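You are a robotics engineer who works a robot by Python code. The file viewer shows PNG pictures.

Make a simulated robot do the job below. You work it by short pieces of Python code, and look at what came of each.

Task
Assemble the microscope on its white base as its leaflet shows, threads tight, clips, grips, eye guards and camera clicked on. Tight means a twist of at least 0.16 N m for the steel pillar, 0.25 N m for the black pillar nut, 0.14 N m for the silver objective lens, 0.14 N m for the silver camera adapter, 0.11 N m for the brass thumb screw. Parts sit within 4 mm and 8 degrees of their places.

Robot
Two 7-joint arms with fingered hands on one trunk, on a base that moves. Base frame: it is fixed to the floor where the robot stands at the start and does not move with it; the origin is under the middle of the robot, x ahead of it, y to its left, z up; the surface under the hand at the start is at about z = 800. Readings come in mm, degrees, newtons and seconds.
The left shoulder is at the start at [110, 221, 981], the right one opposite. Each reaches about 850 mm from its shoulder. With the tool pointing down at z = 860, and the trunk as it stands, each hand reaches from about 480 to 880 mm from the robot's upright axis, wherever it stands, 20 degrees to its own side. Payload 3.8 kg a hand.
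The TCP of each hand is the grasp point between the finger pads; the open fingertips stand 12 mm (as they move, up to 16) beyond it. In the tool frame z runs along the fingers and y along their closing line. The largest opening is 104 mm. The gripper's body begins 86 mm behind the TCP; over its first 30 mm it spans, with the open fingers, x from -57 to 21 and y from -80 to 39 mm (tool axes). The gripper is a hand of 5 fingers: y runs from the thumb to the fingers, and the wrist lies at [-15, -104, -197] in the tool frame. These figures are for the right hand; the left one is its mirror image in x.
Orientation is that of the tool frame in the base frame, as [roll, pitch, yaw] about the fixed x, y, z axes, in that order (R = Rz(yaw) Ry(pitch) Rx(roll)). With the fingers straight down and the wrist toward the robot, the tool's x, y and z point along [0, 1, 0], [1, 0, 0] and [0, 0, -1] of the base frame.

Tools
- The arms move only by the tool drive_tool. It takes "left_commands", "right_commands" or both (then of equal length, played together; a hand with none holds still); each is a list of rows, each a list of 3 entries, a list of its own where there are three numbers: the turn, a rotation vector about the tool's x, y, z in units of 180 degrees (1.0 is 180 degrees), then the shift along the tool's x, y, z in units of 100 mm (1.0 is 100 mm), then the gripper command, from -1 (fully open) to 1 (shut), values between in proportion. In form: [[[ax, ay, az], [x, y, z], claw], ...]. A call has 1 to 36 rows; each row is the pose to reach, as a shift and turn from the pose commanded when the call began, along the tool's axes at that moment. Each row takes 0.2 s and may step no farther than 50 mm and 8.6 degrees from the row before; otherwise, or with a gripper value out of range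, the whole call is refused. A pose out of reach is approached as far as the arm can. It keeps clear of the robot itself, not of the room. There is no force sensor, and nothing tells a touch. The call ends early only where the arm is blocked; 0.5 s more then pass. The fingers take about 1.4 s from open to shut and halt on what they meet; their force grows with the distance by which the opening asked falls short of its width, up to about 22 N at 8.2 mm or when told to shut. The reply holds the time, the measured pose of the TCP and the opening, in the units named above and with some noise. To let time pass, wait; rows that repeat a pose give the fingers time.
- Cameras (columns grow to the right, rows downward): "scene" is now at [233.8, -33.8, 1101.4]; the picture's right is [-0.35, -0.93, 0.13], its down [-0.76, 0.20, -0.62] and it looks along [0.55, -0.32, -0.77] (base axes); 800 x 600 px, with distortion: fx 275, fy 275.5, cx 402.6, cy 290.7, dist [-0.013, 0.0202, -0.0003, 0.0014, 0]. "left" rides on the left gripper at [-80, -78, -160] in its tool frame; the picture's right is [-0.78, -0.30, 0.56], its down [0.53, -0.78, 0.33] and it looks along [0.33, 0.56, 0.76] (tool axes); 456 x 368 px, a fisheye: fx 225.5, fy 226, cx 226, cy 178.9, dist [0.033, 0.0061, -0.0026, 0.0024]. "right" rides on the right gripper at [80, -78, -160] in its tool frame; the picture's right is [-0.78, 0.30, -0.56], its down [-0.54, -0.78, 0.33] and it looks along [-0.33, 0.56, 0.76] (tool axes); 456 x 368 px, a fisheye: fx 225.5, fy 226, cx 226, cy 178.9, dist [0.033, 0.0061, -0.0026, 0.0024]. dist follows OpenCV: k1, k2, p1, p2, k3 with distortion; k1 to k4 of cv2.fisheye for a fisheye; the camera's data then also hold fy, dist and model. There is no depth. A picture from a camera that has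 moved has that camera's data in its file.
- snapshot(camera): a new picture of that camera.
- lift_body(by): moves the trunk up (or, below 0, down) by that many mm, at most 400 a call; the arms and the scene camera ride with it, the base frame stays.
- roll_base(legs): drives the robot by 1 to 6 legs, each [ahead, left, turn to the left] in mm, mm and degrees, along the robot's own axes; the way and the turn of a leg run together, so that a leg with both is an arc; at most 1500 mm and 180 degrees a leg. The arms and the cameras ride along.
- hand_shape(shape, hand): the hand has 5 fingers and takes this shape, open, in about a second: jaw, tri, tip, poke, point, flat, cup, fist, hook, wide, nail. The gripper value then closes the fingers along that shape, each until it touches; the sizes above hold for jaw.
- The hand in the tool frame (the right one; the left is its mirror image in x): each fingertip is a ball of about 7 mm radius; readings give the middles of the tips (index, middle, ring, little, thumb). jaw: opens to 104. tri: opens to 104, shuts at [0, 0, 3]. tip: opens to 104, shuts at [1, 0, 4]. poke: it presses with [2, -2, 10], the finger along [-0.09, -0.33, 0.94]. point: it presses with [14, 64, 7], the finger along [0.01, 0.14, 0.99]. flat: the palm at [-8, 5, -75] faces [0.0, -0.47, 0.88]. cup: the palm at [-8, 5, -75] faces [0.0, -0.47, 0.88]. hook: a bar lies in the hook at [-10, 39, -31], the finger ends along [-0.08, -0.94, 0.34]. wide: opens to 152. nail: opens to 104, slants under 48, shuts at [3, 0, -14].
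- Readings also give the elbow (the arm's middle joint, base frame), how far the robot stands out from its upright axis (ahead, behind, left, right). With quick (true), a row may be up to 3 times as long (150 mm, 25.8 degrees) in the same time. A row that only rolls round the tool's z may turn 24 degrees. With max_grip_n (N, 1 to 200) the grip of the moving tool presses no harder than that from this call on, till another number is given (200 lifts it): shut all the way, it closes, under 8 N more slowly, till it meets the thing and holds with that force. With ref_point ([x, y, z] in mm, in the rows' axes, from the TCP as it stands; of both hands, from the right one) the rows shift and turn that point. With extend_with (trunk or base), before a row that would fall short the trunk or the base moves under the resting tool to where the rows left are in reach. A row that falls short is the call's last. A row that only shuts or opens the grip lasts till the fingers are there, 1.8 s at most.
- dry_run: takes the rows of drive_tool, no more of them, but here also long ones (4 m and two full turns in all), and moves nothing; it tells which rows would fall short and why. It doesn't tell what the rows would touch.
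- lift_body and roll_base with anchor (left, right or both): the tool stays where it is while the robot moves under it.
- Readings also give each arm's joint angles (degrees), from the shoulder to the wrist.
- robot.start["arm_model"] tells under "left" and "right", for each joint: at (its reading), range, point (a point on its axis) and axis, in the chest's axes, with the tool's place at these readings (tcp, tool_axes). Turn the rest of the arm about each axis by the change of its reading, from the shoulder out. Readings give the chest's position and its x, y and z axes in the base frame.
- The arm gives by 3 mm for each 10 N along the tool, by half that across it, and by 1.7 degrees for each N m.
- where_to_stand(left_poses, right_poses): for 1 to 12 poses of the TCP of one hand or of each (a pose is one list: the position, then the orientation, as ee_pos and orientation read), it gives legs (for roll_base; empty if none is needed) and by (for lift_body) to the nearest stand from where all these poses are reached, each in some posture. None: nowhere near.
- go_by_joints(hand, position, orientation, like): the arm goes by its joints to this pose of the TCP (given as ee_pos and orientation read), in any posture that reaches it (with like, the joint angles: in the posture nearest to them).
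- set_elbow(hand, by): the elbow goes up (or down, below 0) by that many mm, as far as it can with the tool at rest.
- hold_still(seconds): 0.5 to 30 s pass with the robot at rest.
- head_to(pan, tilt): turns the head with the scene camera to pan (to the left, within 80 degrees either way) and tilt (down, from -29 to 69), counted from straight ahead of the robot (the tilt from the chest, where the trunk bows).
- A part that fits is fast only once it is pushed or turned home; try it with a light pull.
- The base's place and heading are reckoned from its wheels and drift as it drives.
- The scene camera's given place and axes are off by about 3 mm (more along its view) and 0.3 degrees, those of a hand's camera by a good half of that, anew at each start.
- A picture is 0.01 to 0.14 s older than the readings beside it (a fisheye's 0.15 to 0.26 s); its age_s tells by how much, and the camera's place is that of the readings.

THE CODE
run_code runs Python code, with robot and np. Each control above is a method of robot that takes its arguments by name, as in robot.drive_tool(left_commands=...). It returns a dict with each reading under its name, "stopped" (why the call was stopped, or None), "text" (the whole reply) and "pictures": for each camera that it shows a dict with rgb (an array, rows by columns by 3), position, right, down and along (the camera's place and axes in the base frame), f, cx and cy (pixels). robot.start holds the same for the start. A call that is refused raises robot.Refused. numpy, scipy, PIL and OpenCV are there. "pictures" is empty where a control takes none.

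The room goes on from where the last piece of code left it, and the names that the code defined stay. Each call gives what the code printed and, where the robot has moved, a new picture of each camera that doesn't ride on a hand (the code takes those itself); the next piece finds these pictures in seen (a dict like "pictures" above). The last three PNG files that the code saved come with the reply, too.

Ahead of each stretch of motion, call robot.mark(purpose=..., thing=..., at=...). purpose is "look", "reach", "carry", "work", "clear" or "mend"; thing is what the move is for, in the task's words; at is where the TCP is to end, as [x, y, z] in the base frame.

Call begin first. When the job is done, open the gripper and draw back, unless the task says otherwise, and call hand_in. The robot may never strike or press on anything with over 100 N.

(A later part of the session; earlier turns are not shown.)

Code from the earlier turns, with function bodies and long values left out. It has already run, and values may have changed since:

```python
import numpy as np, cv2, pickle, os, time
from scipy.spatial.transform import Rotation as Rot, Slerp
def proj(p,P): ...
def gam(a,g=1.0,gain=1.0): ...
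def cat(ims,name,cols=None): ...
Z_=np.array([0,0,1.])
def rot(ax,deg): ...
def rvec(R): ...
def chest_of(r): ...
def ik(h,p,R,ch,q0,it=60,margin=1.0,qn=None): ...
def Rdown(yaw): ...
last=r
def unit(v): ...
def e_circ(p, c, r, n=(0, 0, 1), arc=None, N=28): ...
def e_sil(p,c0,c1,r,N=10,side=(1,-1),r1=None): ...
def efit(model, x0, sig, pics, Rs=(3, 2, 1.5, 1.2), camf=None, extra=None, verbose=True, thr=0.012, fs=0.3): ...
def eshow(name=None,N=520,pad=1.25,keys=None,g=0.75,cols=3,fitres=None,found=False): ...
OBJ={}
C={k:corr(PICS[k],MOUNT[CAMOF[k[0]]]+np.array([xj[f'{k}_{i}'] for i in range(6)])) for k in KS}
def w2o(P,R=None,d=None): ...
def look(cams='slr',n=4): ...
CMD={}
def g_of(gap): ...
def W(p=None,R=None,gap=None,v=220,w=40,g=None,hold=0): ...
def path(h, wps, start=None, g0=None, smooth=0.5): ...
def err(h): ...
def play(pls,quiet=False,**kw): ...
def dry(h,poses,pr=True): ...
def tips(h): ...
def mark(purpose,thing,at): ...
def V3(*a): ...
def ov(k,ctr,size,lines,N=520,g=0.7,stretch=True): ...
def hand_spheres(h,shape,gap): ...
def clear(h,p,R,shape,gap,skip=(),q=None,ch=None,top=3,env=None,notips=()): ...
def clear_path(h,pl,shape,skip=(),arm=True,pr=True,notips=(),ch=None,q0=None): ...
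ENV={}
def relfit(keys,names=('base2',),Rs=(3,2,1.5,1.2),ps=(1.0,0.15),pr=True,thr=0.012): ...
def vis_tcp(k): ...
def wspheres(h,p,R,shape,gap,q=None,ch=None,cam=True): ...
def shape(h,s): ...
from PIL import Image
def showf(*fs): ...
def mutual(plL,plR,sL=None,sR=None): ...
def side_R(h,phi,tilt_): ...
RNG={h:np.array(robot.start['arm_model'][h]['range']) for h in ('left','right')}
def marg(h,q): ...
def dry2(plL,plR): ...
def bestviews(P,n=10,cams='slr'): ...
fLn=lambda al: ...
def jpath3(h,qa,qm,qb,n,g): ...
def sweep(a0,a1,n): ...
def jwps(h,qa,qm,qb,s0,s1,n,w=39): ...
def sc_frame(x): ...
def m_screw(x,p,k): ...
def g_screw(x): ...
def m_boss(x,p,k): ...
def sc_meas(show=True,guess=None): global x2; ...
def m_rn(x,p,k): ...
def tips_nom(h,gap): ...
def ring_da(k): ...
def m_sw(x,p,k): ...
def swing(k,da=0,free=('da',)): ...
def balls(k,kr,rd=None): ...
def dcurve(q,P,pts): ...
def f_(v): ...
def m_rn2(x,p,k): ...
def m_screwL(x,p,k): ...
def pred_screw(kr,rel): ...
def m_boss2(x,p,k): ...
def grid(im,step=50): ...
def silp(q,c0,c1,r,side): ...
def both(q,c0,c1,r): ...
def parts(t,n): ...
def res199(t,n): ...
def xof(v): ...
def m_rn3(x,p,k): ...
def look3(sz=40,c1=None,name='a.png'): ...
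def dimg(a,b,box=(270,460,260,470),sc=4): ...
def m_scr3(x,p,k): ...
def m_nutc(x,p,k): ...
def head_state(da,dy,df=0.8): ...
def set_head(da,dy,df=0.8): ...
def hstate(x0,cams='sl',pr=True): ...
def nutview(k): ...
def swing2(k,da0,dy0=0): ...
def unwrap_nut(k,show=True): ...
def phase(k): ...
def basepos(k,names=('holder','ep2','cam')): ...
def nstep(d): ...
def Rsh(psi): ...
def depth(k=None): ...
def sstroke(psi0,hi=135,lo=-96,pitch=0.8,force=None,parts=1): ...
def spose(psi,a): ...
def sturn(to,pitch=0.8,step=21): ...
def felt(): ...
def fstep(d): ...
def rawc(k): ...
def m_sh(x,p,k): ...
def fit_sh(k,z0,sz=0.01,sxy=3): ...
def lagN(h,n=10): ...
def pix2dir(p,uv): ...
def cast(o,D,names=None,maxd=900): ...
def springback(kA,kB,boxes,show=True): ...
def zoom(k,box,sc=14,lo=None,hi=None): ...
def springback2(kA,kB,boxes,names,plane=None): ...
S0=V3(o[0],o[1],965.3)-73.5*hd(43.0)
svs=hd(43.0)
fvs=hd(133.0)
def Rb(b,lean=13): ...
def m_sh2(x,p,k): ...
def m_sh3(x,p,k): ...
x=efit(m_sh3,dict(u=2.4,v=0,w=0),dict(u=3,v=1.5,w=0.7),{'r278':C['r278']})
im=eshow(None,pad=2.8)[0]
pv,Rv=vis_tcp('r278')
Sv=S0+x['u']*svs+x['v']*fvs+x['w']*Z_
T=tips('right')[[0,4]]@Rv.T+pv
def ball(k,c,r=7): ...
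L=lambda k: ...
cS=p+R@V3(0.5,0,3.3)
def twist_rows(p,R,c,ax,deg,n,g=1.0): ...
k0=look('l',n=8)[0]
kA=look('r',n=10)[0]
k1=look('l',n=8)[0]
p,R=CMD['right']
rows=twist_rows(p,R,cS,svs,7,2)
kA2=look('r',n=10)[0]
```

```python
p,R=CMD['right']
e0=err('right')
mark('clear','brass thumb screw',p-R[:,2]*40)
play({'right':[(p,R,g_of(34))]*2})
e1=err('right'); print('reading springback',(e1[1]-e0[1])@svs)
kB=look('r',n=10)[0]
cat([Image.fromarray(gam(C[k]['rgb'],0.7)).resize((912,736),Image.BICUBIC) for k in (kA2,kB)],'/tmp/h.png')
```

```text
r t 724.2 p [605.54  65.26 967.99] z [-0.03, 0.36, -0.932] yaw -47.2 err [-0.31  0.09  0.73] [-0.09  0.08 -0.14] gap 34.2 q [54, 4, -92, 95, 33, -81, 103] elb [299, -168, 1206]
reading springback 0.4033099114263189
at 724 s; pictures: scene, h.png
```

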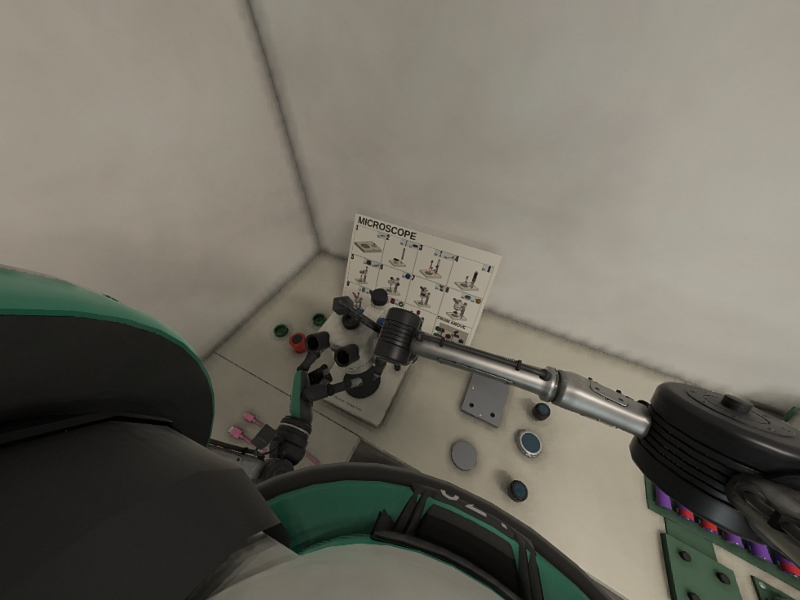

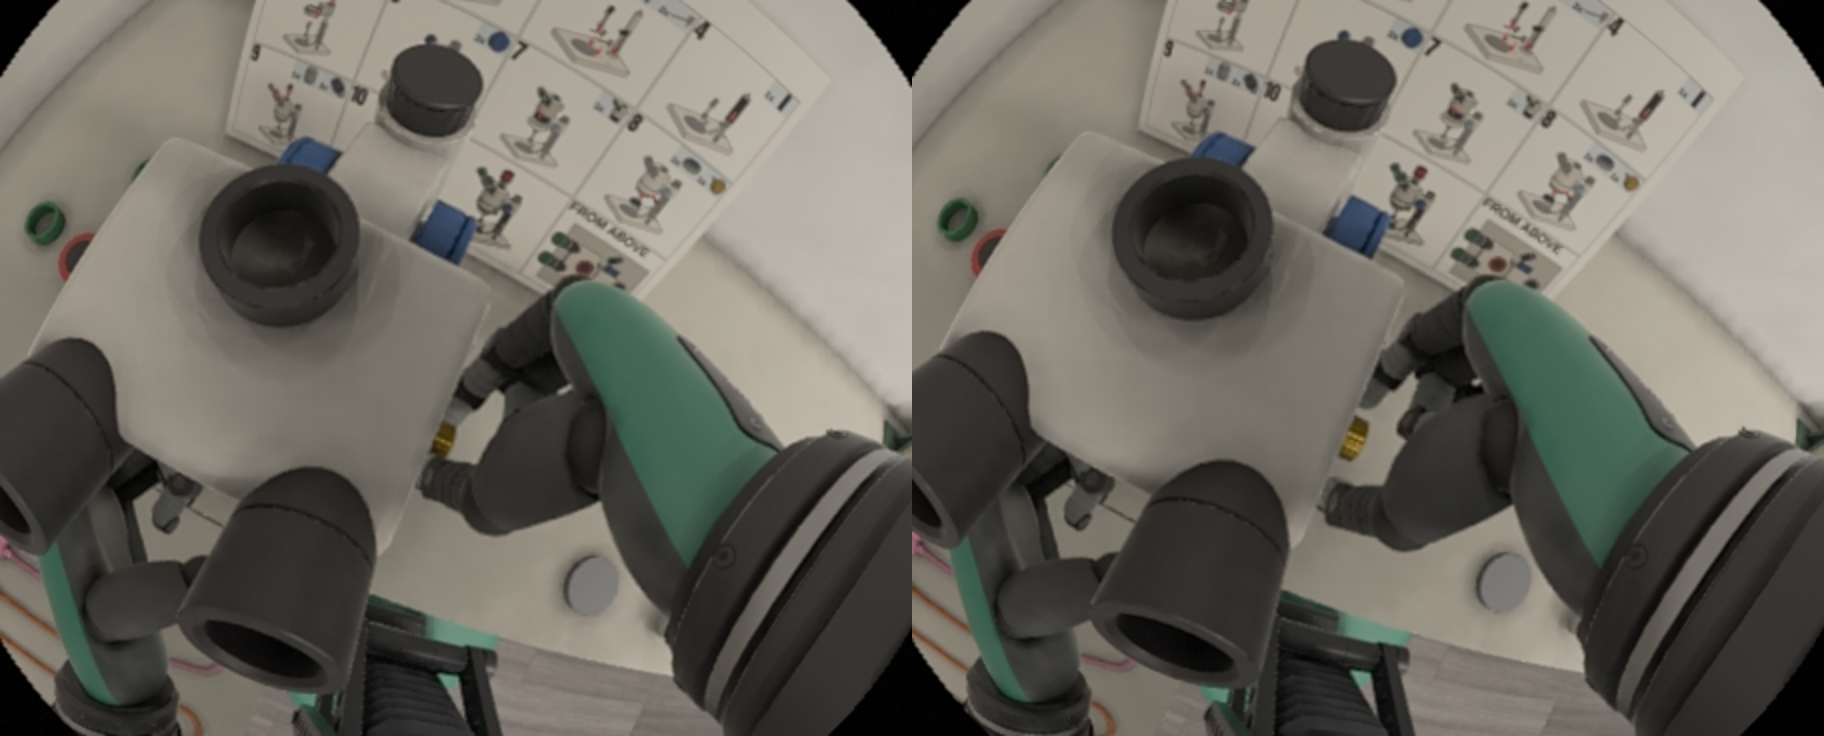

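```python
KPORT=kB
w=springback(kA2,kB,[(118,5,400,70),(270,60,400,125),(5,95,40,125),(275,272,315,312),(250,325,330,365)])
pv,Rv=vis_tcp(kA2); print('about screw axis',(Rv@w[:3])@svs)
ks=look('s',n=6); print(ks, swing2(ks[0],-1.8,0))
def top_of(name,lo=(560,20),hi=(760,220)):
    g=np.stack(np.meshgrid(np.arange(lo[0],hi[0],2.),np.arange(lo[1],hi[1],2.),np.arange(825,960,2.)),-1).reshape(-1,3)
    P=g[ENV[name](g)<0]; d=P-V3(658,116,0)
    return P[:,2].max(), (d@fvs).min().round(),(d@fvs).max().round(),(d@svs).min().round(),(d@svs).max().round()
print(list(ENV.keys()))
for n in ('lampL','lampR'): print(n,top_of(n))
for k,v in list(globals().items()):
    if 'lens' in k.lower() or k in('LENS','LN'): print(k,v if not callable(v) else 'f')
print(OBJ.keys())
print(last['chest position'], last['chest axes'])
```

```text
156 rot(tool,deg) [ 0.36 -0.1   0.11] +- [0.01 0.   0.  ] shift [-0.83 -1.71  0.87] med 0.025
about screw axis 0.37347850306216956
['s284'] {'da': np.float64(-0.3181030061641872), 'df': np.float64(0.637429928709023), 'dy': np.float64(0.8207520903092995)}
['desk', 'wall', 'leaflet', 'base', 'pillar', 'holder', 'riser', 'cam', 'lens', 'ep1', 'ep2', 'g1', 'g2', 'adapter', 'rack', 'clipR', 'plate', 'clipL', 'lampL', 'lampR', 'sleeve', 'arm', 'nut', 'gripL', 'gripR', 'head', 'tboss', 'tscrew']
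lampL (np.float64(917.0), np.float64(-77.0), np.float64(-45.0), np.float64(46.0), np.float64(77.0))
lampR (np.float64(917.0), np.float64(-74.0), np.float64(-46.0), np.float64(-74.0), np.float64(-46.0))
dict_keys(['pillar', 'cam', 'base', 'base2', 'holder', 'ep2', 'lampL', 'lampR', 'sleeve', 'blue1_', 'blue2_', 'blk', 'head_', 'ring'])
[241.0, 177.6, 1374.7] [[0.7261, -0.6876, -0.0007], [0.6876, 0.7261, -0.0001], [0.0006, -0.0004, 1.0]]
at 724 s; pictures: none, as the robot has not moved
```

```python
o,Rr=set_head(-0.5,0.7); NB=o.copy(); print(NB)
LENS=V3(383,-201,798)
def uvw(u,v,z): return V3(NB[0],NB[1],z)+u*fvs+v*svs
qR=np.array(last['right_joint angles']); qL=np.array(last['left_joint angles']); ch=chest_of(last)
for yaw in (-60,-45,-30,-15,0,15,30):
    R=Rdown(yaw); p=LENS+V3(0,0,13)
    q,e=ik('right',*w2o(p,R),ch,qR,it=80,margin=5)
    print(yaw,q.round(),round(e,1),clear('right',p,R,'tri',68,skip=('lens','desk'),q=q,top=2))
res=[]
for u in (90,110,130,160,190):
  for v in (-110,-135,-170,-210):
    for z in (880,915):
      for al in (40,60,80,100):
        c=uvw(u,v,z); RL=side_R('left',al-180,-4); pL=c-RL[:,2]*3.5
        q1,e1=ik('left',*w2o(pL,RL),ch,qL,it=60,margin=6)
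        if e1>0.5: continue
        c1=clear('left',pL,RL,'tip',75,q=q1,top=1)[0]
        if c1[0]<18: continue
        S1=wspheres('left',pL,RL,'tip',75,q=q1)
        for yaw in (al-20,al,al-180,al-160):
            R=Rdown(yaw); p=c+V3(0,0,5)
            q2,e2=ik('right',*w2o(p,R),ch,qR,it=60,margin=6)
            if e2>0.5: continue
            c2=clear('right',p,R,'tri',75,q=q2,top=1)[0]
            if c2[0]<18: continue
            S2=wspheres('right',p,R,'tri',66,q=q2)
            d=(np.linalg.norm(S1[:,None,:3]-S2[None,:,:3],axis=2)-S1[:,3,None]-S2[None,:,3]).min()
            res.append((round(d,1),u,v,z,al,yaw,c1,c2,round(marg('left',q1)),round(marg('right',q2))))
res.sort(reverse=True)
print(len(res))
for r in res[:25]: print(r)
```

```text
[658.22 117.03 933.13]
-60 [  47.   46. -109.  104.   -1.  -67.  118.] 0.0 [(-0.4, 'ep2', 'middle'), (37.7, 'ep1', 'thumb')]
-45 [  48.   50. -111.  105.   -6.  -56.  108.] 0.1 [(-8.1, 'ep2', 'middle'), (38.3, 'ep1', 'thumb')]
-30 [  49.   53. -112.  104.   -9.  -43.   98.] 0.0 [(-3.8, 'ep2', 'middle'), (43.0, 'ep1', 'thumb')]
-15 [  50.   55. -111.  102.   -9.  -29.   86.] 0.0 [(8.1, 'ep2', 'middle'), (34.6, 'holder', 'index')]
0 [  53.   56. -112.   99.   -1.  -16.   68.] 0.0 [(5.1, 'ep2', 'little'), (27.8, 'holder', 'tipI')]
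15 [  63.   53. -123.   95.   15.   -4.   46.] 0.0 [(0.4, 'ep2', 'little'), (23.4, 'holder', 'tipI')]
30 [  76.   43. -142.   90.   29.    9.   33.] 0.0 [(3.0, 'ep2', 'little'), (19.2, 'holder', 'middle')]
257
(np.float64(3.4), 190, -135, 880, 100, -60, (19.8, 'desk', 'palm'), (80.0, 'desk', 'tipI'), 13, 6)
(np.float64(3.4), 190, -170, 915, 100, -60, (68.4, 'desk', 'palm'), (113.2, 'desk', 'tipI'), 13, 6)
(np.float64(3.4), 190, -170, 880, 100, -60, (44.8, 'desk', 'palm'), (79.7, 'desk', 'tipI'), 13, 6)
(np.float64(3.4), 190, -210, 915, 100, -60, (97.5, 'desk', 'palm'), (113.0, 'desk', 'tipI'), 13, 6)
(np.float64(3.4), 190, -210, 880, 100, -60, (81.4, 'desk', 'palm'), (79.4, 'desk', 'tipI'), 13, 7)
(np.float64(3.4), 160, -135, 915, 100, -60, (52.7, 'desk', 'palm'), (103.2, 'base', 'tipI'), 16, 6)
(np.float64(3.4), 160, -135, 880, 100, -60, (19.5, 'desk', 'palm'), (74.1, 'desk', 'tipM'), 16, 6)
(np.float64(3.4), 160, -170, 915, 100, -60, (68.0, 'desk', 'palm'), (109.0, 'desk', 'tipM'), 16, 6)
(np.float64(3.4), 160, -170, 880, 100, -60, (44.3, 'desk', 'palm'), (74.1, 'desk', 'tipM'), 16, 7)
(np.float64(3.4), 160, -210, 915, 100, -60, (87.1, 'desk', 'little'), (109.0, 'desk', 'tipM'), 16, 7)
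(np.float64(3.4), 160, -210, 880, 100, -60, (65.9, 'desk', 'little'), (74.0, 'desk', 'tipM'), 16, 7)
(np.float64(3.4), 130, -110, 915, 100, -60, (51.0, 'desk', 'palm'), (77.2, 'head', 'index'), 19, 7)
(np.float64(3.4), 130, -135, 915, 100, -60, (52.6, 'desk', 'palm'), (89.6, 'tscrew', 'index'), 19, 8)
(np.float64(3.4), 130, -135, 880, 100, -60, (19.2, 'desk', 'palm'), (67.3, 'base', 'tipI'), 19, 8)
(np.float64(3.4), 130, -170, 915, 100, -60, (67.6, 'desk', 'palm'), (101.9, 'head', 'cam'), 19, 7)
(np.float64(3.4), 130, -170, 915, 80, -80, (47.7, 'desk', 'wrist'), (62.6, 'head', 'cam'), 33, 6)
(np.float64(3.4), 130, -170, 880, 100, -60, (41.8, 'desk', 'little'), (74.0, 'desk', 'tipM'), 19, 7)
(np.float64(3.4), 130, -210, 915, 100, -60, (69.4, 'desk', 'little'), (109.0, 'desk', 'tipM'), 19, 6)
(np.float64(3.4), 130, -210, 880, 100, -60, (41.2, 'desk', 'little'), (74.0, 'desk', 'tipM'), 18, 7)
(np.float64(3.4), 130, -210, 880, 80, -80, (32.9, 'desk', 'little'), (71.4, 'head', 'cam'), 32, 7)
(np.float64(3.4), 110, -110, 915, 100, -60, (51.0, 'desk', 'palm'), (60.2, 'tscrew', 'index'), 21, 6)
(np.float64(3.4), 110, -135, 915, 100, -60, (52.5, 'desk', 'palm'), (73.8, 'tscrew', 'index'), 21, 6)
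(np.float64(3.4), 110, -135, 915, 80, -80, (46.1, 'desk', 'wrist'), (43.7, 'head', 'cam'), 34, 7)
(np.float64(3.4), 110, -135, 880, 100, -60, (19.1, 'desk', 'palm'), (67.1, 'base', 'tipI'), 21, 10)
(np.float64(3.4), 110, -170, 915, 100, -60, (62.5, 'desk', 'little'), (83.2, 'head', 'cam'), 21, 6)
at 724 s; pictures: none, as the robot has not moved
```

```python
def hh(shapeR,delta,hR,hL=6,gapL=(50,72),gapR=(50,66),tilt=-4):
    c=V3(0,0,0); RL=side_R('left',-180,tilt); pL=c+V3(0,0,hL)-RL[:,2]*3.5
    R=Rdown(delta); p=c+V3(0,0,hR+3.5)
    w=(1e9,)
    for gl in gapL:
      for gr in gapR:
        for back in (0,15,30,50):
            if back and gl==gapL[0]: continue
            if back and gr==gapR[1]: continue
            if gl==gapL[1] and gr==gapR[1]: continue
            A,NA=hand_spheres('left','tip',gl); B,NB_=hand_spheres('right',shapeR,gr)
            PA=A[:,:3]@RL.T+pL-RL[:,2]*back; PB=B[:,:3]@R.T+p
            d=np.linalg.norm(PA[:,None]-PB[None],axis=2)-A[:,3,None]-B[None,:,3]
            i,j=np.unravel_index(d.argmin(),d.shape)
            if d.min()<w[0]: w=(round(float(d.min()),1),str(NA[i]),str(NB_[j]),gl,gr,back)
    return w
for s in ('tip','tri'):
    for hR in (10,13,18):
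        print(s,hR)
        print('   ',[(d,hh(s,d,hR)[:3]) for d in (-30,-15,0,15,30,45)])
        print('   ',[(d,hh(s,d,hR)[:3]) for d in (150,165,180,195,210,225)])
```

```text
tip 10
    [(-30, (-1.4, 'index', 'tipI')), (-15, (-0.2, 'middle', 'tipI')), (0, (0.4, 'middle', 'tipI')), (15, (3.1, 'middle', 'tipI')), (30, (-0.5, 'thumb', 'tipI')), (45, (-7.5, 'thumb', 'tipI'))]
    [(150, (-2.5, 'index', 'tipT')), (165, (0.8, 'middle', 'tipT')), (180, (1.5, 'middle', 'tipT')), (195, (3.5, 'middle', 'tipT')), (210, (0.1, 'thumb', 'tipT')), (225, (-7.0, 'thumb', 'tipT'))]
tip 13
    [(-30, (-0.5, 'index', 'tipI')), (-15, (2.8, 'middle', 'tipI')), (0, (3.4, 'middle', 'tipI')), (15, (5.7, 'middle', 'tipI')), (30, (0.6, 'thumb', 'tipI')), (45, (-5.7, 'thumb', 'tipI'))]
    [(150, (-1.2, 'index', 'tipT')), (165, (3.8, 'middle', 'tipT')), (180, (4.5, 'middle', 'tipT')), (195, (6.2, 'middle', 'tipT')), (210, (1.3, 'thumb', 'tipT')), (225, (-5.0, 'thumb', 'tipT'))]
tip 18
    [(-30, (2.1, 'index', 'tipI')), (-15, (7.8, 'middle', 'tipI')), (0, (8.4, 'middle', 'tipI')), (15, (10.2, 'middle', 'tipI')), (30, (3.3, 'thumb', 'tipI')), (45, (-1.8, 'thumb', 'tipI'))]
    [(150, (1.7, 'index', 'tipT')), (165, (8.5, 'index', 'tipT')), (180, (9.4, 'middle', 'tipT')), (195, (10.8, 'middle', 'tipT')), (210, (4.1, 'thumb', 'tipT')), (225, (-1.0, 'thumb', 'tipT'))]
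tri 10
    [(-30, (-8.7, 'index', 'tipM')), (-15, (-1.2, 'index', 'tipM')), (0, (-0.6, 'middle', 'tipM')), (15, (-0.1, 'middle', 'tipM')), (30, (-6.1, 'thumb', 'tipI')), (45, (-10.6, 'thumb', 'tipI'))]
    [(150, (-2.5, 'index', 'tipT')), (165, (0.8, 'middle', 'tipT')), (180, (1.5, 'middle', 'tipT')), (195, (3.5, 'middle', 'tipT')), (210, (0.1, 'thumb', 'tipT')), (225, (-7.0, 'thumb', 'tipT'))]
tri 13
    [(-30, (-7.0, 'index', 'tipM')), (-15, (-0.2, 'index', 'tipM')), (0, (2.4, 'middle', 'tipM')), (15, (2.4, 'thumb', 'tipI')), (30, (-4.5, 'thumb', 'tipI')), (45, (-8.0, 'thumb', 'tipI'))]
    [(150, (-1.2, 'index', 'tipT')), (165, (3.8, 'middle', 'tipT')), (180, (4.5, 'middle', 'tipT')), (195, (6.2, 'middle', 'tipT')), (210, (1.3, 'thumb', 'tipT')), (225, (-5.0, 'thumb', 'tipT'))]
tri 18
    [(-30, (-3.3, 'index', 'tipM')), (-15, (2.2, 'index', 'tipM')), (0, (7.3, 'middle', 'tipM')), (15, (4.8, 'thumb', 'tipI')), (30, (-0.9, 'thumb', 'tipI')), (45, (-3.2, 'thumb', 'tipI'))]
    [(150, (1.7, 'index', 'tipT')), (165, (8.5, 'index', 'tipT')), (180, (9.4, 'middle', 'tipT')), (195, (10.8, 'middle', 'tipT')), (210, (4.1, 'thumb', 'tipT')), (225, (-1.0, 'thumb', 'tipT'))]
at 724 s; pictures: none, as the robot has not moved
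```

```python
print(RNG['right'].T)
Rp=Rdown(-15); pp=LENS+V3(0,0,16)
qp,e=ik('right',*w2o(pp,Rp),ch,qR,it=80,margin=5)
res=[]
for u in (90,110,130):
  for v in (-110,-135,-160,-190):
    for z in (890,915):
      for al in (30,45,60,75,90,105):
        c=uvw(u,v,z); RL=side_R('left',al-180,-4); pL=c-RL[:,2]*3.5
        q1,e1=ik('left',*w2o(pL,RL),ch,qL,it=60,margin=12)
        if e1>0.5: continue
        c1=min(clear('left',pL-RL[:,2]*b,RL,'tip',75,q=q1,top=1)[0] for b in (0,50))
        if c1[0]<22: continue
        S1=wspheres('left',pL,RL,'tip',75,q=q1)[22:]
        for yaw in (al+10,al-170):
            R=Rdown(yaw); p=c+V3(0,0,10)
            q2,e2=ik('right',*w2o(p,R),ch,qp,it=80,margin=12)
            if e2>0.5: continue
            c2=clear('right',p,R,'tip',75,q=q2,top=1)[0]
            if c2[0]<22: continue
            S2=wspheres('right',p,R,'tip',66,q=q2)[22:]
            d=(np.linalg.norm(S1[:,None,:3]-S2[None,:,:3],axis=2)-S1[:,3,None]-S2[None,:,3]).min()
            wR=p+R@V3(-15,-104,-197); wL=pL+RL@V3(15,-104,-197)
            ax=V3(264.5,156.6,0)
            res.append((round(min(np.hypot(*(wR-ax)[:2]),np.hypot(*(wL-ax)[:2]))),round(d),u,v,z,al,yaw,c1[:2],c2[:2],q1.round().astype(int).tolist(),q2.round().astype(int).tolist()))
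res.sort(reverse=True)
print(len(res))
for r in [r for r in res if r[6]>0][:12]: print(r)
for r in [r for r in res if r[6]<0][:12]: print(r)
```

```text
[[ -66.  -23. -147.    2. -164. -115. -172.]
 [ 170.  147.  147.  144.  164.  115.  172.]]
111
(276, 38, 90, -110, 915, 60, 70, (31.5, 'base'), (23.8, 'head'), [9, 55, -93, 85, 57, 71, 73], [86, 1, -130, 98, 102, -16, -31])
(271, 38, 90, -135, 915, 60, 70, (31.5, 'base'), (43.1, 'head'), [10, 53, -94, 86, 58, 69, 70], [87, 4, -132, 102, 100, -14, -31])
(266, 38, 90, -160, 915, 60, 70, (31.6, 'base'), (57.9, 'tscrew'), [10, 51, -94, 87, 59, 68, 66], [88, 9, -133, 105, 97, -14, -31])
(265, 38, 110, -110, 915, 75, 85, (42.6, 'desk'), (38.1, 'head'), [2, 52, -92, 87, 69, 79, 60], [79, 2, -123, 94, 109, -30, -55])
(265, 38, 90, -110, 915, 75, 85, (40.2, 'base'), (24.7, 'head'), [3, 52, -91, 87, 69, 77, 61], [77, 4, -120, 91, 111, -33, -59])
(262, 38, 130, -110, 915, 75, 85, (42.6, 'desk'), (49.5, 'head'), [0, 52, -92, 87, 68, 81, 59], [81, 0, -125, 97, 107, -26, -50])
(256, 38, 110, -110, 915, 60, 70, (40.9, 'base'), (36.8, 'head'), [8, 56, -94, 85, 56, 72, 71], [89, -3, -134, 100, 95, -11, -20])
(251, 38, 110, -135, 915, 60, 70, (41.0, 'base'), (52.4, 'head'), [8, 54, -94, 86, 58, 71, 68], [90, 1, -135, 104, 89, -10, -16])
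(248, 38, 110, -160, 915, 60, 70, (41.2, 'base'), (72.5, 'head'), [8, 51, -95, 87, 59, 69, 65], [89, 6, -135, 108, 83, -11, -15])
(245, 38, 90, -190, 915, 45, 55, (25.5, 'base'), (83.9, 'tscrew'), [18, 49, -98, 84, 47, 61, 77], [88, 16, -135, 114, 41, -15, 31])
(244, 38, 90, -160, 915, 45, 55, (25.5, 'base'), (59.1, 'tscrew'), [17, 52, -97, 83, 45, 63, 81], [89, 9, -135, 111, 39, -14, 39])
(241, 38, 130, -135, 915, 75, 85, (42.6, 'desk'), (66.4, 'head'), [0, 50, -93, 88, 68, 80, 56], [82, 4, -127, 101, 106, -24, -50])
(163, 56, 130, -110, 915, 105, -65, (47.5, 'desk'), (75.9, 'head'), [-8, 39, -88, 86, 85, 99, 45], [-7, -9, -75, 94, -47, -101, 87])
(163, 56, 130, -110, 890, 105, -65, (22.5, 'desk'), (73.9, 'base'), [-8, 35, -87, 78, 86, 99, 49], [0, -7, -79, 90, -39, -102, 95])
(163, 56, 110, -160, 915, 90, -80, (43.2, 'desk'), (45.6, 'head'), [-3, 40, -90, 87, 79, 87, 46], [-15, -9, -64, 98, -55, -102, 90])
(162, 56, 130, -160, 915, 90, -80, (43.2, 'desk'), (63.4, 'head'), [-5, 40, -91, 87, 78, 89, 45], [-18, -9, -66, 99, -58, -102, 91])
(161, 56, 90, -160, 915, 90, -80, (43.1, 'desk'), (29.2, 'head'), [-1, 40, -89, 87, 80, 85, 46], [-12, -10, -63, 97, -53, -102, 89])
(157, 56, 110, -110, 915, 105, -65, (47.5, 'desk'), (64.1, 'head'), [-7, 39, -87, 87, 86, 97, 45], [-3, -9, -74, 93, -43, -102, 87])
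(157, 56, 110, -110, 890, 105, -65, (22.5, 'desk'), (65.8, 'tscrew'), [-6, 35, -87, 79, 86, 97, 49], [2, -7, -78, 89, -36, -101, 94])
(153, 56, 90, -110, 915, 105, -65, (47.4, 'desk'), (49.3, 'tscrew'), [-5, 39, -86, 87, 87, 95, 44], [1, -9, -74, 92, -39, -102, 88])
(153, 56, 90, -110, 890, 105, -65, (22.5, 'desk'), (48.0, 'tscrew'), [-5, 35, -86, 79, 87, 95, 48], [9, -6, -80, 88, -29, -103, 96])
(140, 56, 130, -135, 915, 105, -65, (47.5, 'desk'), (90.6, 'head'), [-8, 35, -88, 85, 85, 99, 43], [-8, -5, -74, 99, -47, -101, 86])
(140, 56, 130, -135, 890, 105, -65, (22.5, 'desk'), (85.3, 'head'), [-8, 31, -88, 77, 85, 99, 47], [-1, -2, -79, 96, -39, -102, 94])
(136, 56, 130, -190, 915, 90, -80, (52.0, 'desk'), (69.0, 'head'), [-5, 36, -91, 85, 78, 89, 43], [-19, -4, -65, 105, -57, -102, 90])
at 724 s; pictures: none, as the robot has not moved
```

```python
for yaw in (-20,-10,0,20,35,45,55,65):
    R=Rdown(yaw); p=LENS+V3(0,0,16)
    q,e=ik('right',*w2o(p,R),ch,qp,it=80,margin=8)
    print(yaw,q.round(),round(e,1),clear('right',p,R,'tip',68,skip=('lens','desk'),q=q,top=2))
AL0=48
HO=uvw(100,-150,912)   # lens axis at the left's ball height
RLh=side_R('left',AL0-180,-4); pLh=HO-RLh[:,2]*3.5; pLw=pLh-RLh[:,2]*55
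pL,RL=CMD['left']
wl=[W(pL-RL[:,2]*45,RL,v=150),W(uvw(135,20,935),side_R('left',80-180,-2)),W(pLw,RLh,hold=0.2)]
plL=path('left',wl); clear_path('left',plL,'tri'); dry('left',plL)
```

```text
-20 [  49.   55. -109.  104.   -9.  -34.   88.] 0.0 [(13.4, 'ep2', 'ring'), (44.4, 'holder', 'tipI')]
-10 [  53.   56. -113.  102.   -8.  -25.   82.] 0.0 [(10.6, 'ep2', 'ring'), (38.4, 'holder', 'tipI')]
0 [  57.   55. -118.  100.   -6.  -17.   75.] 0.0 [(6.4, 'ep2', 'little'), (33.2, 'holder', 'tipI')]
20 [  69.   50. -130.   94.   -3.   -0.   64.] 0.0 [(1.4, 'ep2', 'little'), (25.9, 'holder', 'tipI')]
35 [  74.   45. -137.   89.   -6.   11.   61.] 0.0 [(6.5, 'ep2', 'little'), (23.4, 'holder', 'tipI')]
45 [  76.   42. -139.   85.  -10.   19.   60.] 0.0 [(9.8, 'ep2', 'little'), (23.3, 'holder', 'tipI')]
55 [  75.   40. -138.   82.  -18.   26.   61.] 0.0 [(11.9, 'ep2', 'little'), (25.8, 'holder', 'tipI')]
65 [  75.   38. -137.   78.  -23.   34.   59.] 0.0 [(15.6, 'ep2', 'little'), (30.5, 'holder', 'tipI')]
left clear [(10.4, 'arm', 'tipI', 0), (12.8, 'head', 'tipI', 0), (24.6, 'base', 'little', 11), (39.2, 'desk', 'wrist', 11), (44.2, 'tboss', 'tipT', 0)] ik 0.1 rows 13
left dry: every row is in reach
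at 724 s; pictures: scene
```

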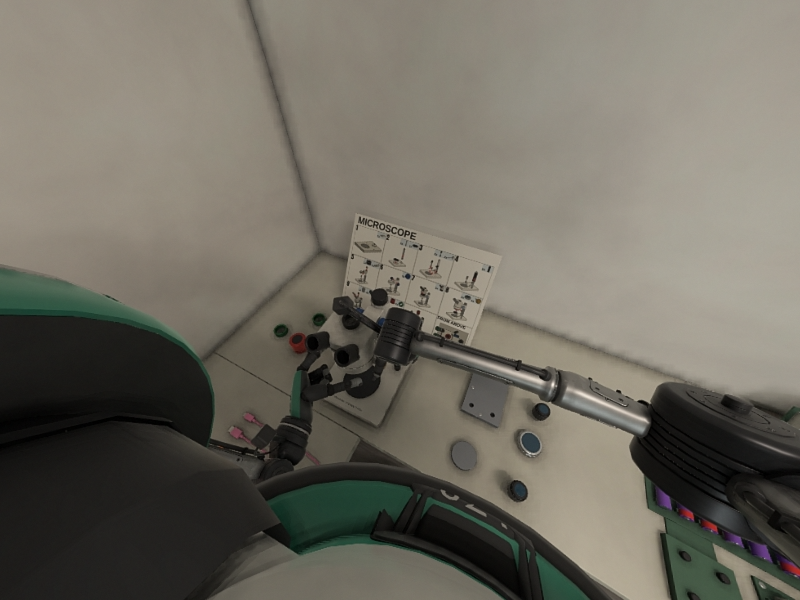

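```python
YR=58
Rp=Rdown(YR); ppre=LENS+V3(0,0,16+38)
p,R=CMD['right']
wr=[W(p-R[:,2]*28-svs*10,R,v=140),W(p-R[:,2]*35-svs*85+fvs*15,rot(Z_,8)@Rot.from_rotvec(rvec(Rdown(-47)@R.T)*0.4).as_matrix()@R,gap=50),W(LENS+V3(25,50,150),Rdown(35),gap=72,w=41),W(ppre,Rp,gap=72,w=41,hold=0.3)]
plR=path('right',wr); clear_path('right',plR,'tip')
wl=[W(pL-RL[:,2]*45,RL,v=110),W(uvw(135,20,935),side_R('left',80-180,-2),v=130,w=30),W(pLw,RLh,v=130,w=30,hold=0.2)]
plL=path('left',wl); clear_path('left',plL,'tri')
mutual(plL,plR); dry2(plL,plR)
```

```text
right clear [(8.6, 'tscrew', 'tipI', 0), (17.7, 'tboss', 'tipT', 0), (21.3, 'arm', 'tipI', 0), (24.3, 'head', 'thumb', 0), (30.1, 'lens', 'tipI', 17)] ik 0.1 rows 19
left clear [(9.5, 'arm', 'tipI', 0), (12.0, 'head', 'tipI', 0), (24.6, 'base', 'little', 14), (39.2, 'desk', 'wrist', 14), (42.6, 'tboss', 'tipT', 0)] ik 0.1 rows 16
mutual (36.8, 0, (np.int64(21), np.int64(21)))
dry2: every row is in reach
at 724 s; pictures: scene
```

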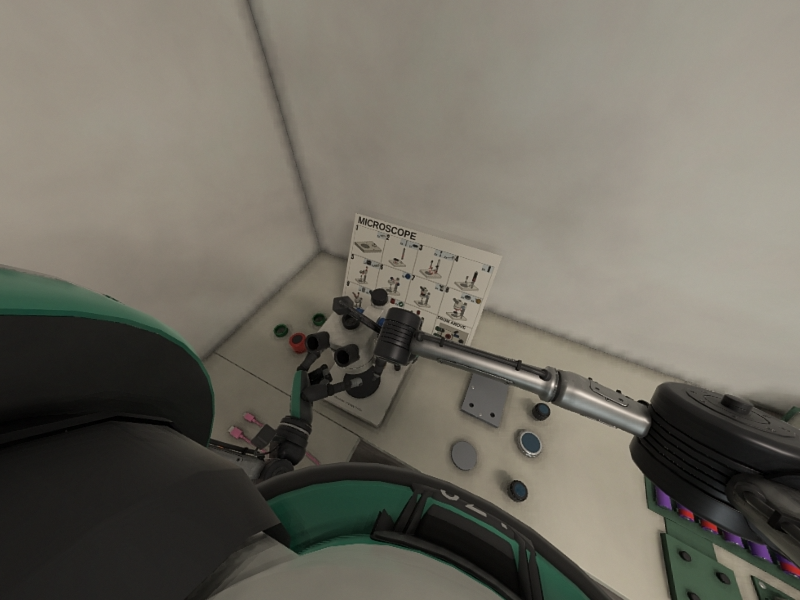

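```python
mark('reach','silver objective lens',LENS+V3(0,0,16))
ok=play({'left':plL,'right':plR})
if ok: shape('left','tip')
ks=look('lrs',n=8); print(ks)
cat([Image.fromarray(gam(C[k]['rgb'],0.7)).resize((912,736),Image.BICUBIC) for k in ks[:2]],'/tmp/i.png')
```

```text
l t 728.4 p [518.39 130.39 906.49] z [-0.671, -0.738, 0.073] yaw -42.3 err [-0.98 -0.84 -1.43] [-0.17  0.11 -0.29] gap 99.3 q [14, 56, -95, 77, 44, 72, 85] elb [604, 446, 1194]
r t 728.4 p [ 381.75 -199.94  852.79] z [-0.002, -0.003, -1.0] yaw 57.8 err [-1.25  1.06  0.79] [-0.17  0.11 -0.19] gap 74.2 q [63, 52, -111, 89, 122, -37, -93] elb [96, -288, 1276]
['l285', 'r285', 's285']
at 729 s; pictures: scene, i.png
```

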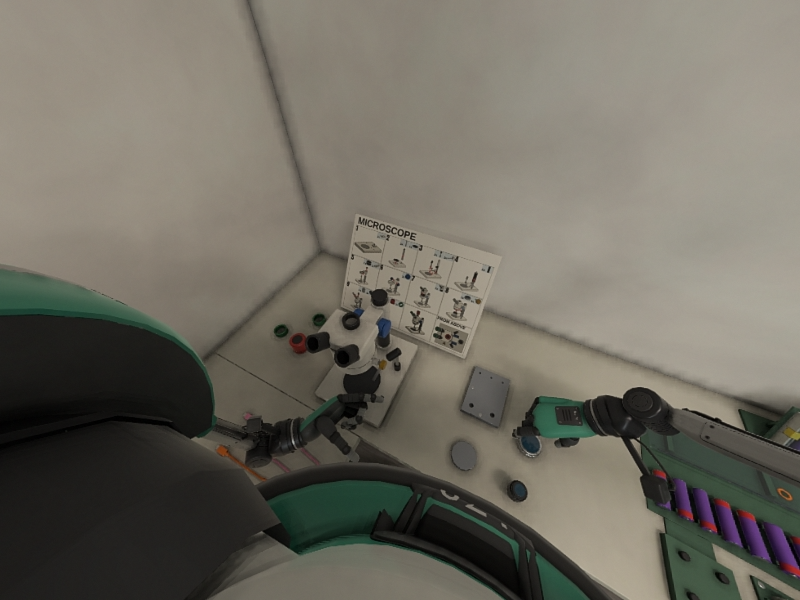

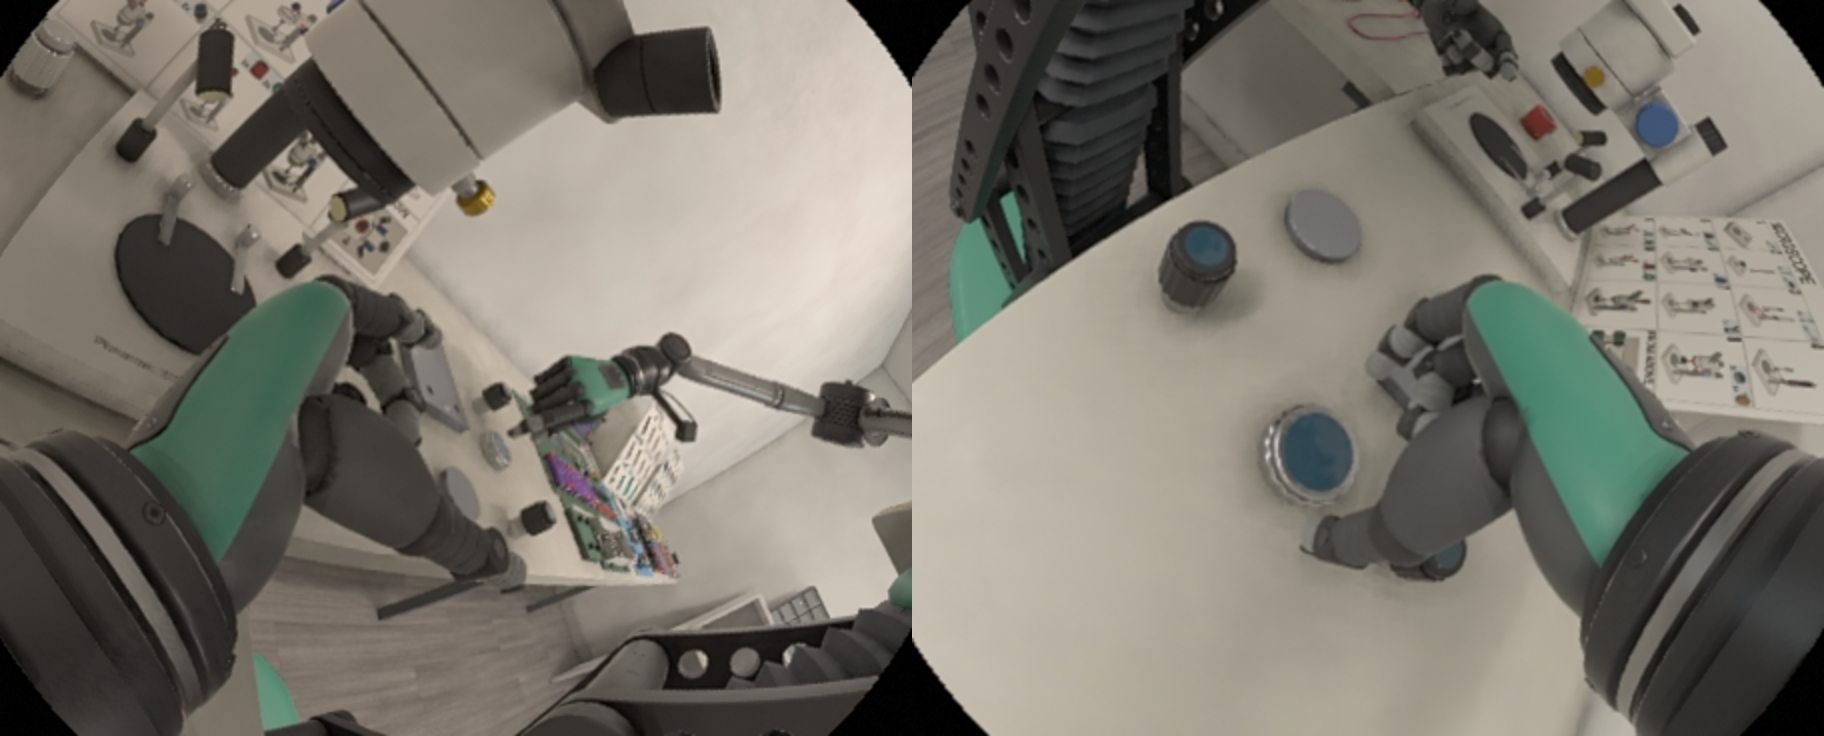

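```python
c=LENS+V3(0,0,9)
cat([ov(k,c,90,[],N=600,g=0.9) for k in ks],'/tmp/a.png',3)
```

```text
at 729 s; pictures: a.png
```

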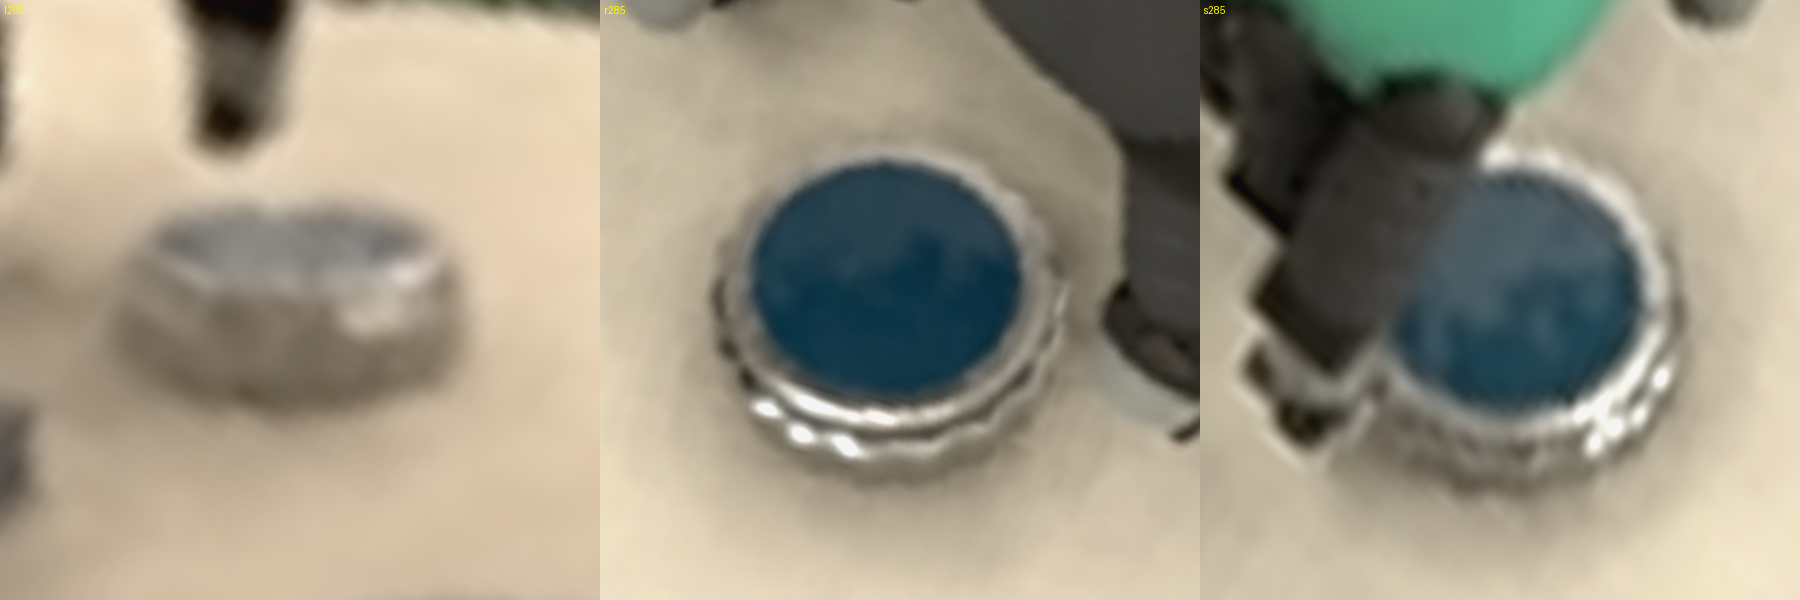

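```python
showf(bestviews); showf(relfit)
c=LENS+V3(0,0,9)
cand=[]
for k,p in C.items():
    try:
        d=c-p['position']; dist=np.linalg.norm(d); el=np.degrees(np.arcsin(-d[2]/dist))
        cosang=unit(d)@p['along']
        uv=proj(p,c); H_,W_=p['rgb'].shape[:2]
        if cosang>0.3 and 25<uv[0]<W_-25 and 25<uv[1]<H_-25: cand.append((dist/p['f']/max(0.15,np.cos(np.radians(el))),k,round(el),round(dist)))
    except Exception as e: pass
cand.sort(); print(cand[:24])
cat([ov(k,c,80,[],N=400,g=0.9) for _,k,_,_ in cand[:16]],'/tmp/a.png',4)
```

```text
bestviews (P, n=10, cams='slr') :: best=[]; @48; kk=next(C.items())#0; c=#1; if_true(kk=='tmp')>100; if_true('rgb' not in c)>100; if_false(kk[0] not in cams)>104; @100; >48; @104; d=(P-c['position']); D_=np.linalg.norm(d); uv=proj(c,P[None])[0]; H_=c['rgb'].shape[:2]#0; W_=#1; if_true((d@c['along'])>0)>278; >48; @278; if_false(15<uv[0])>322; if_true(uv[0]<(W_-15))>320; >48; @320; >328; @322; C.items(); >48; @328; if_false(15<uv[1])>372; if_true(uv[1]<(H_-15))>370; >48; @370; >378; @372; >48; @378; best.append((round(float((D_/c['f'])),2),kk,c['position'].round())); >48; @502; best.sort(key={return t[0]}); out=[]; @546; b=next(best); if_true({@12; o=next(.0); YIELD_VALUE; np.linalg.norm((b[2]-o[2]))>25; >12; @112; .0; return None; CALL_INTRINSIC_1}(out()))>608; >546; @608; out.append(b); >546; @646; all; @680; b=next(out[:n]); app (b[0],b[1]); >680; @708; out[:n]; print([]); @746; b=next(out[:n]); app b[1]; >746; @764; out[:n]; return []; best 

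relfit (keys, names=('base2',), Rs=(3, 2, 1.5, 1.2), ps=(1.0, 0.15), pr=True, thr=0.012) :: @8; k=next(keys); c0=wcam(k); @70; i=next(range(6)); FORMAT_SIMPLE; BUILD_STRING; MAP_ADD; >70; @92; 0.0; x0=i; i='m'; @132; i=next(range(6)); FORMAT_SIMPLE; BUILD_STRING; MAP_ADD; >132; @164; ps[(i//3)]; sg=i; i='m'; cf={@78; i=next(range(6)); FORMAT_SIMPLE; BUILD_STRING; app 'm'[i]; >78; @102; x; i=[]; return c0(np.array,i(range(6))); corr}; mw=m_world(names); x=efit(mw,x0,sg,{k,PICS[k]},Rs=Rs,camf=cf,verbose=False,thr=thr); C[k]=cf(x,k); q=efit.last[4][k]#0; nr=#1; w=#2; @402; e=next(mw(x,C[k],k)); app e[0]; >402; @422; mw(x,C[k],k); P=np.vstack([]); r=((proj(C[k],P)-q)*nr).sum(1); good=(w>0.3&np.abs(r)<0.6); CAL[k]=(P[good],q[good],nr[good]); if_true(pr)>642; >8; @642; print(k,np.array(list(x.values())),'n',int(good.sum()),'/',len(P),'med',round(float(np.median(np.abs(r[w>0]))),2)); >8; @958; range(6); return None; i; i=range(6); {}; keys; e={} 

[(np.float64(1.3028624900753383), 'r61', 31, 252), (np.float64(1.3035953798119386), 'r59', 31, 252), (np.float64(1.383978309340971), 'r58', 34, 260), (np.float64(1.4066263168074233), 'r63', 34, 262), (np.float64(1.4080004167781095), 'r62', 34, 262), (np.float64(1.6923515313039494), 'r33', 34, 315), (np.float64(1.6956996337340235), 'r32', 35, 315), (np.float64(1.6964149458172635), 'r57', 41, 287), (np.float64(1.704692244548542), 'r34', 35, 315), (np.float64(1.7535519499254824), 'r112', 48, 263), (np.float64(1.7598169836663178), 'r83', 52, 244), (np.float64(1.760308248980157), 'r84', 52, 244), (np.float64(1.8193504307426351), 'r92', 55, 233), (np.float64(1.8930126614340859), 'r31', 39, 332), (np.float64(2.011040835256981), 'r113', 51, 283), (np.float64(2.1182013059285323), 'r91', 56, 264), (np.float64(2.1474203261739446), 'r64', 46, 334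), (np.float64(2.1552728985464613), 'r285', 61, 236), (np.float64(2.168305634781125), 'r111', 53, 293), (np.float64(2.1772208180699573), 's0', 53, 364), (np.float64(2.1924107358817944), 'r85', 57, 271), (np.float64(2.3281294903177385), 'r82', 56, 295), (np.float64(2.3734342174654053), 'r66', 31, 458), (np.float64(2.382424497801765), 'l66', 15, 518)]
at 729 s; pictures: a.png
```

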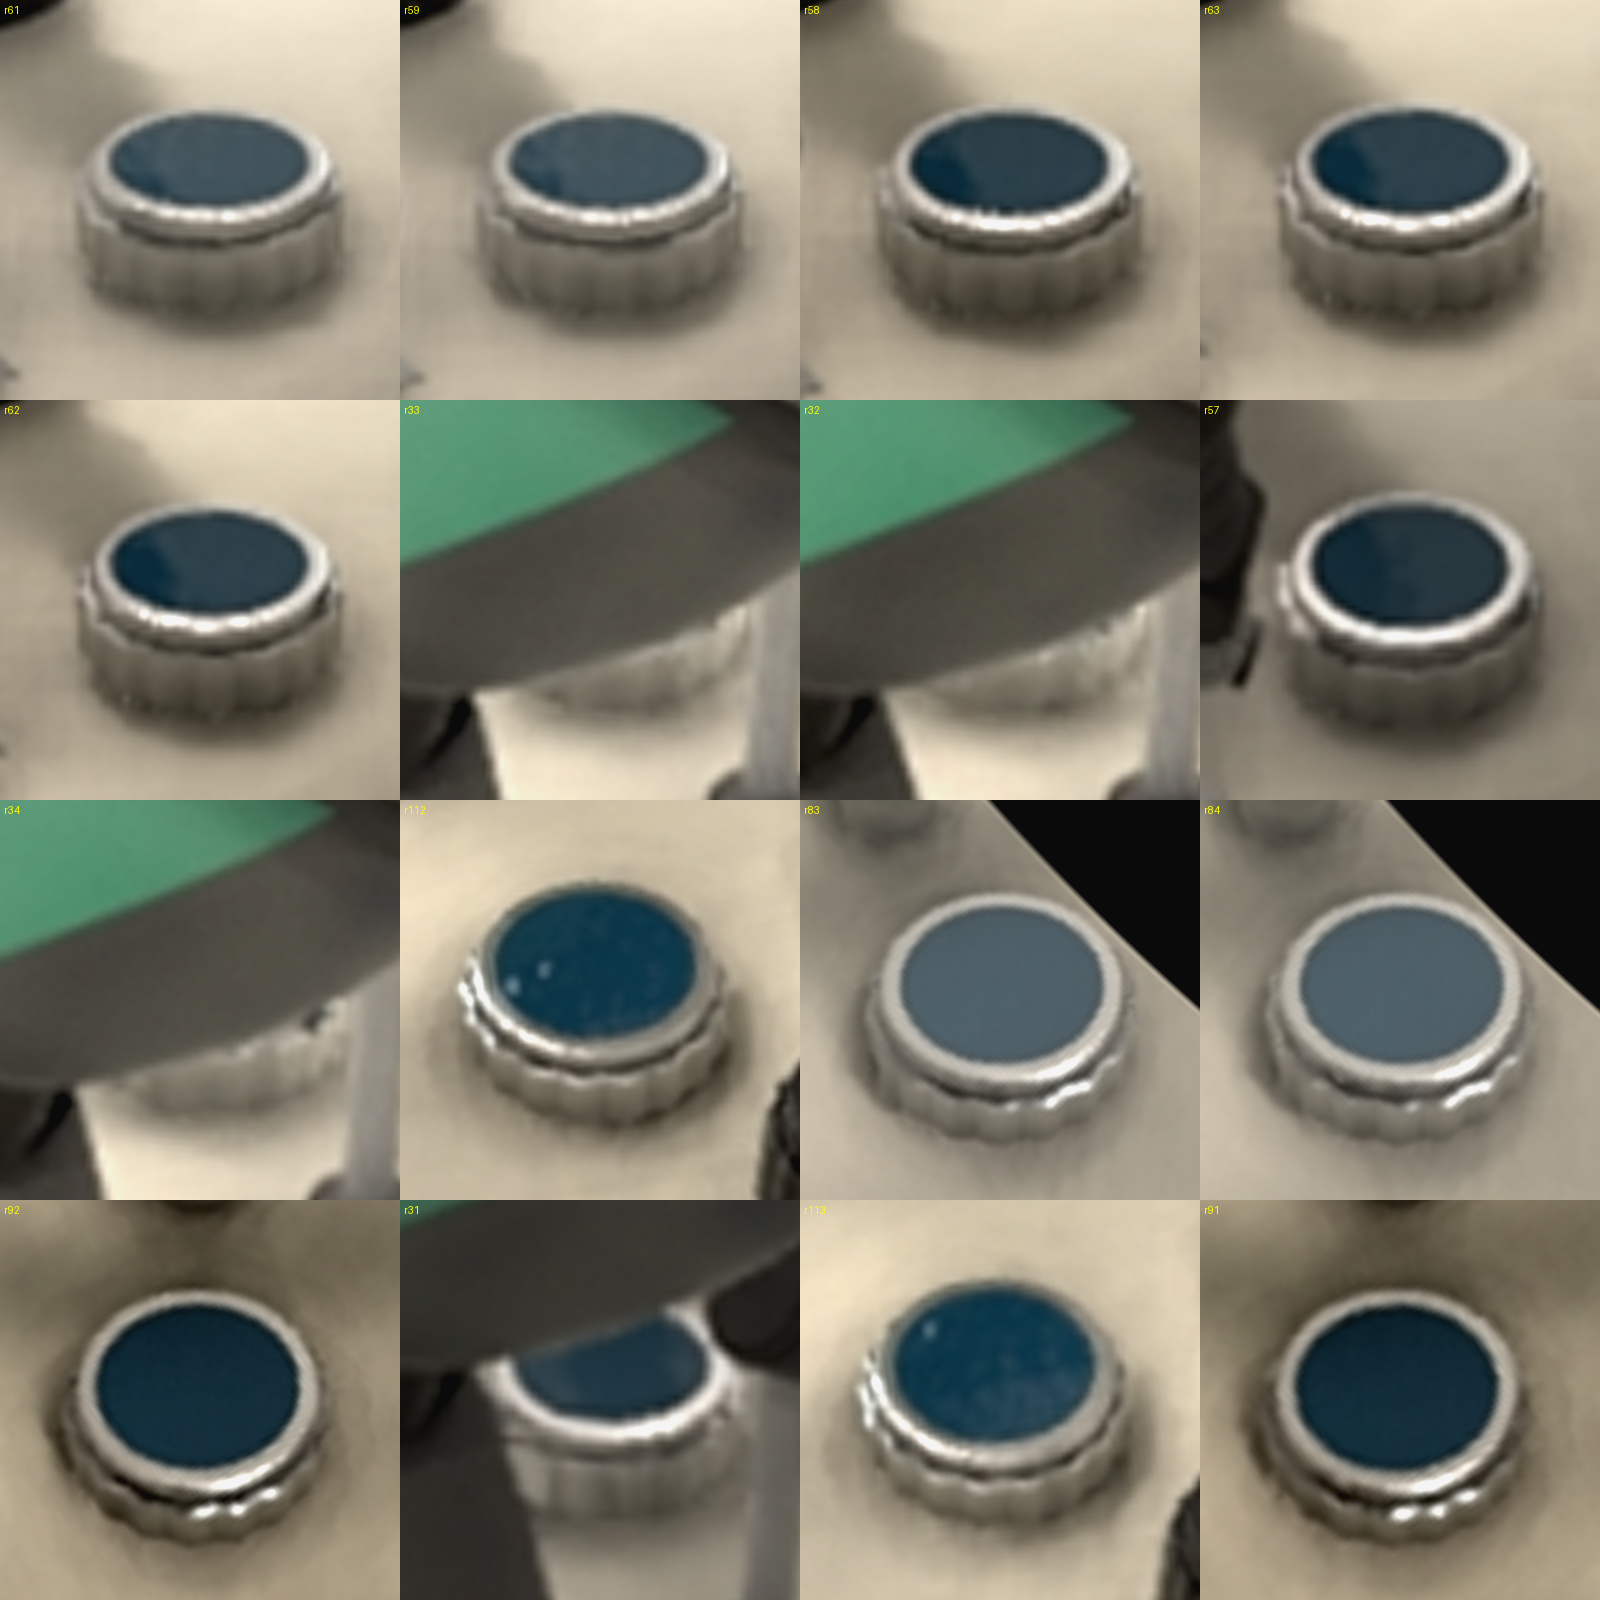

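```python
def lens_edges(p,b,n,x,parts='gsbk'):
    E=[]
    if 'g' in parts: E.append(e_circ(p,b+n*x['H'],x['rg'],n,N=36))
    if 's' in parts: E.append(e_circ(p,b+n*(x['H']-0.3),x['rs'],n,arc=(125,235),N=20))
    if 'b' in parts: E.append(e_circ(p,b,x['rk']-0.4,n,arc=(-70,70),N=36))
    if 'k' in parts: E.append(e_sil(p,b+n*3,b+n*(x['hk']-2),x['rk'],N=5))
    if 't' in parts: E.append(e_circ(p,b+n*x['hk'],x['rk']-0.8,n,arc=(-55,55),N=30))
    return E
KS=['r61','r62','r57','r112','r83']
def m_l0(x,p,k): return lens_edges(p,V3(x['x'+k],x['y'+k],798),Z_,x,'gsbkt')
x0=dict(H=19.5,rg=20,rs=23.7,rk=26.7,hk=15); sg=dict(H=2,rg=1,rs=1,rk=1,hk=2)
for k in KS: x0['x'+k]=383; x0['y'+k]=-201; sg['x'+k]=3; sg['y'+k]=3
xl=efit(m_l0,x0,sg,{k:C[k] for k in KS})
eshow('/tmp/a.png',N=500,cols=3)
```

```text
H=20.30±0.15 rg=19.42±0.04 rs=19.73±0.10 rk=26.45±0.08 hk=16.59±0.15 xr61=385.89±0.26 yr61=-199.08±0.07 xr62=385.76±0.24 yr62=-199.07±0.07 xr57=385.02±0.19 yr57=-199.13±0.08 xr112=382.14±0.08 yr112=-200.77±0.16 xr83=383.84±0.10 yr83=-199.92±0.15
   {'r61': (83, 89, 0.16), 'r62': (84, 89, 0.15), 'r57': (83, 89, 0.15), 'r112': (77, 89, 0.24), 'r83': (69, 89, 0.32)}
at 729 s; pictures: a.png
```

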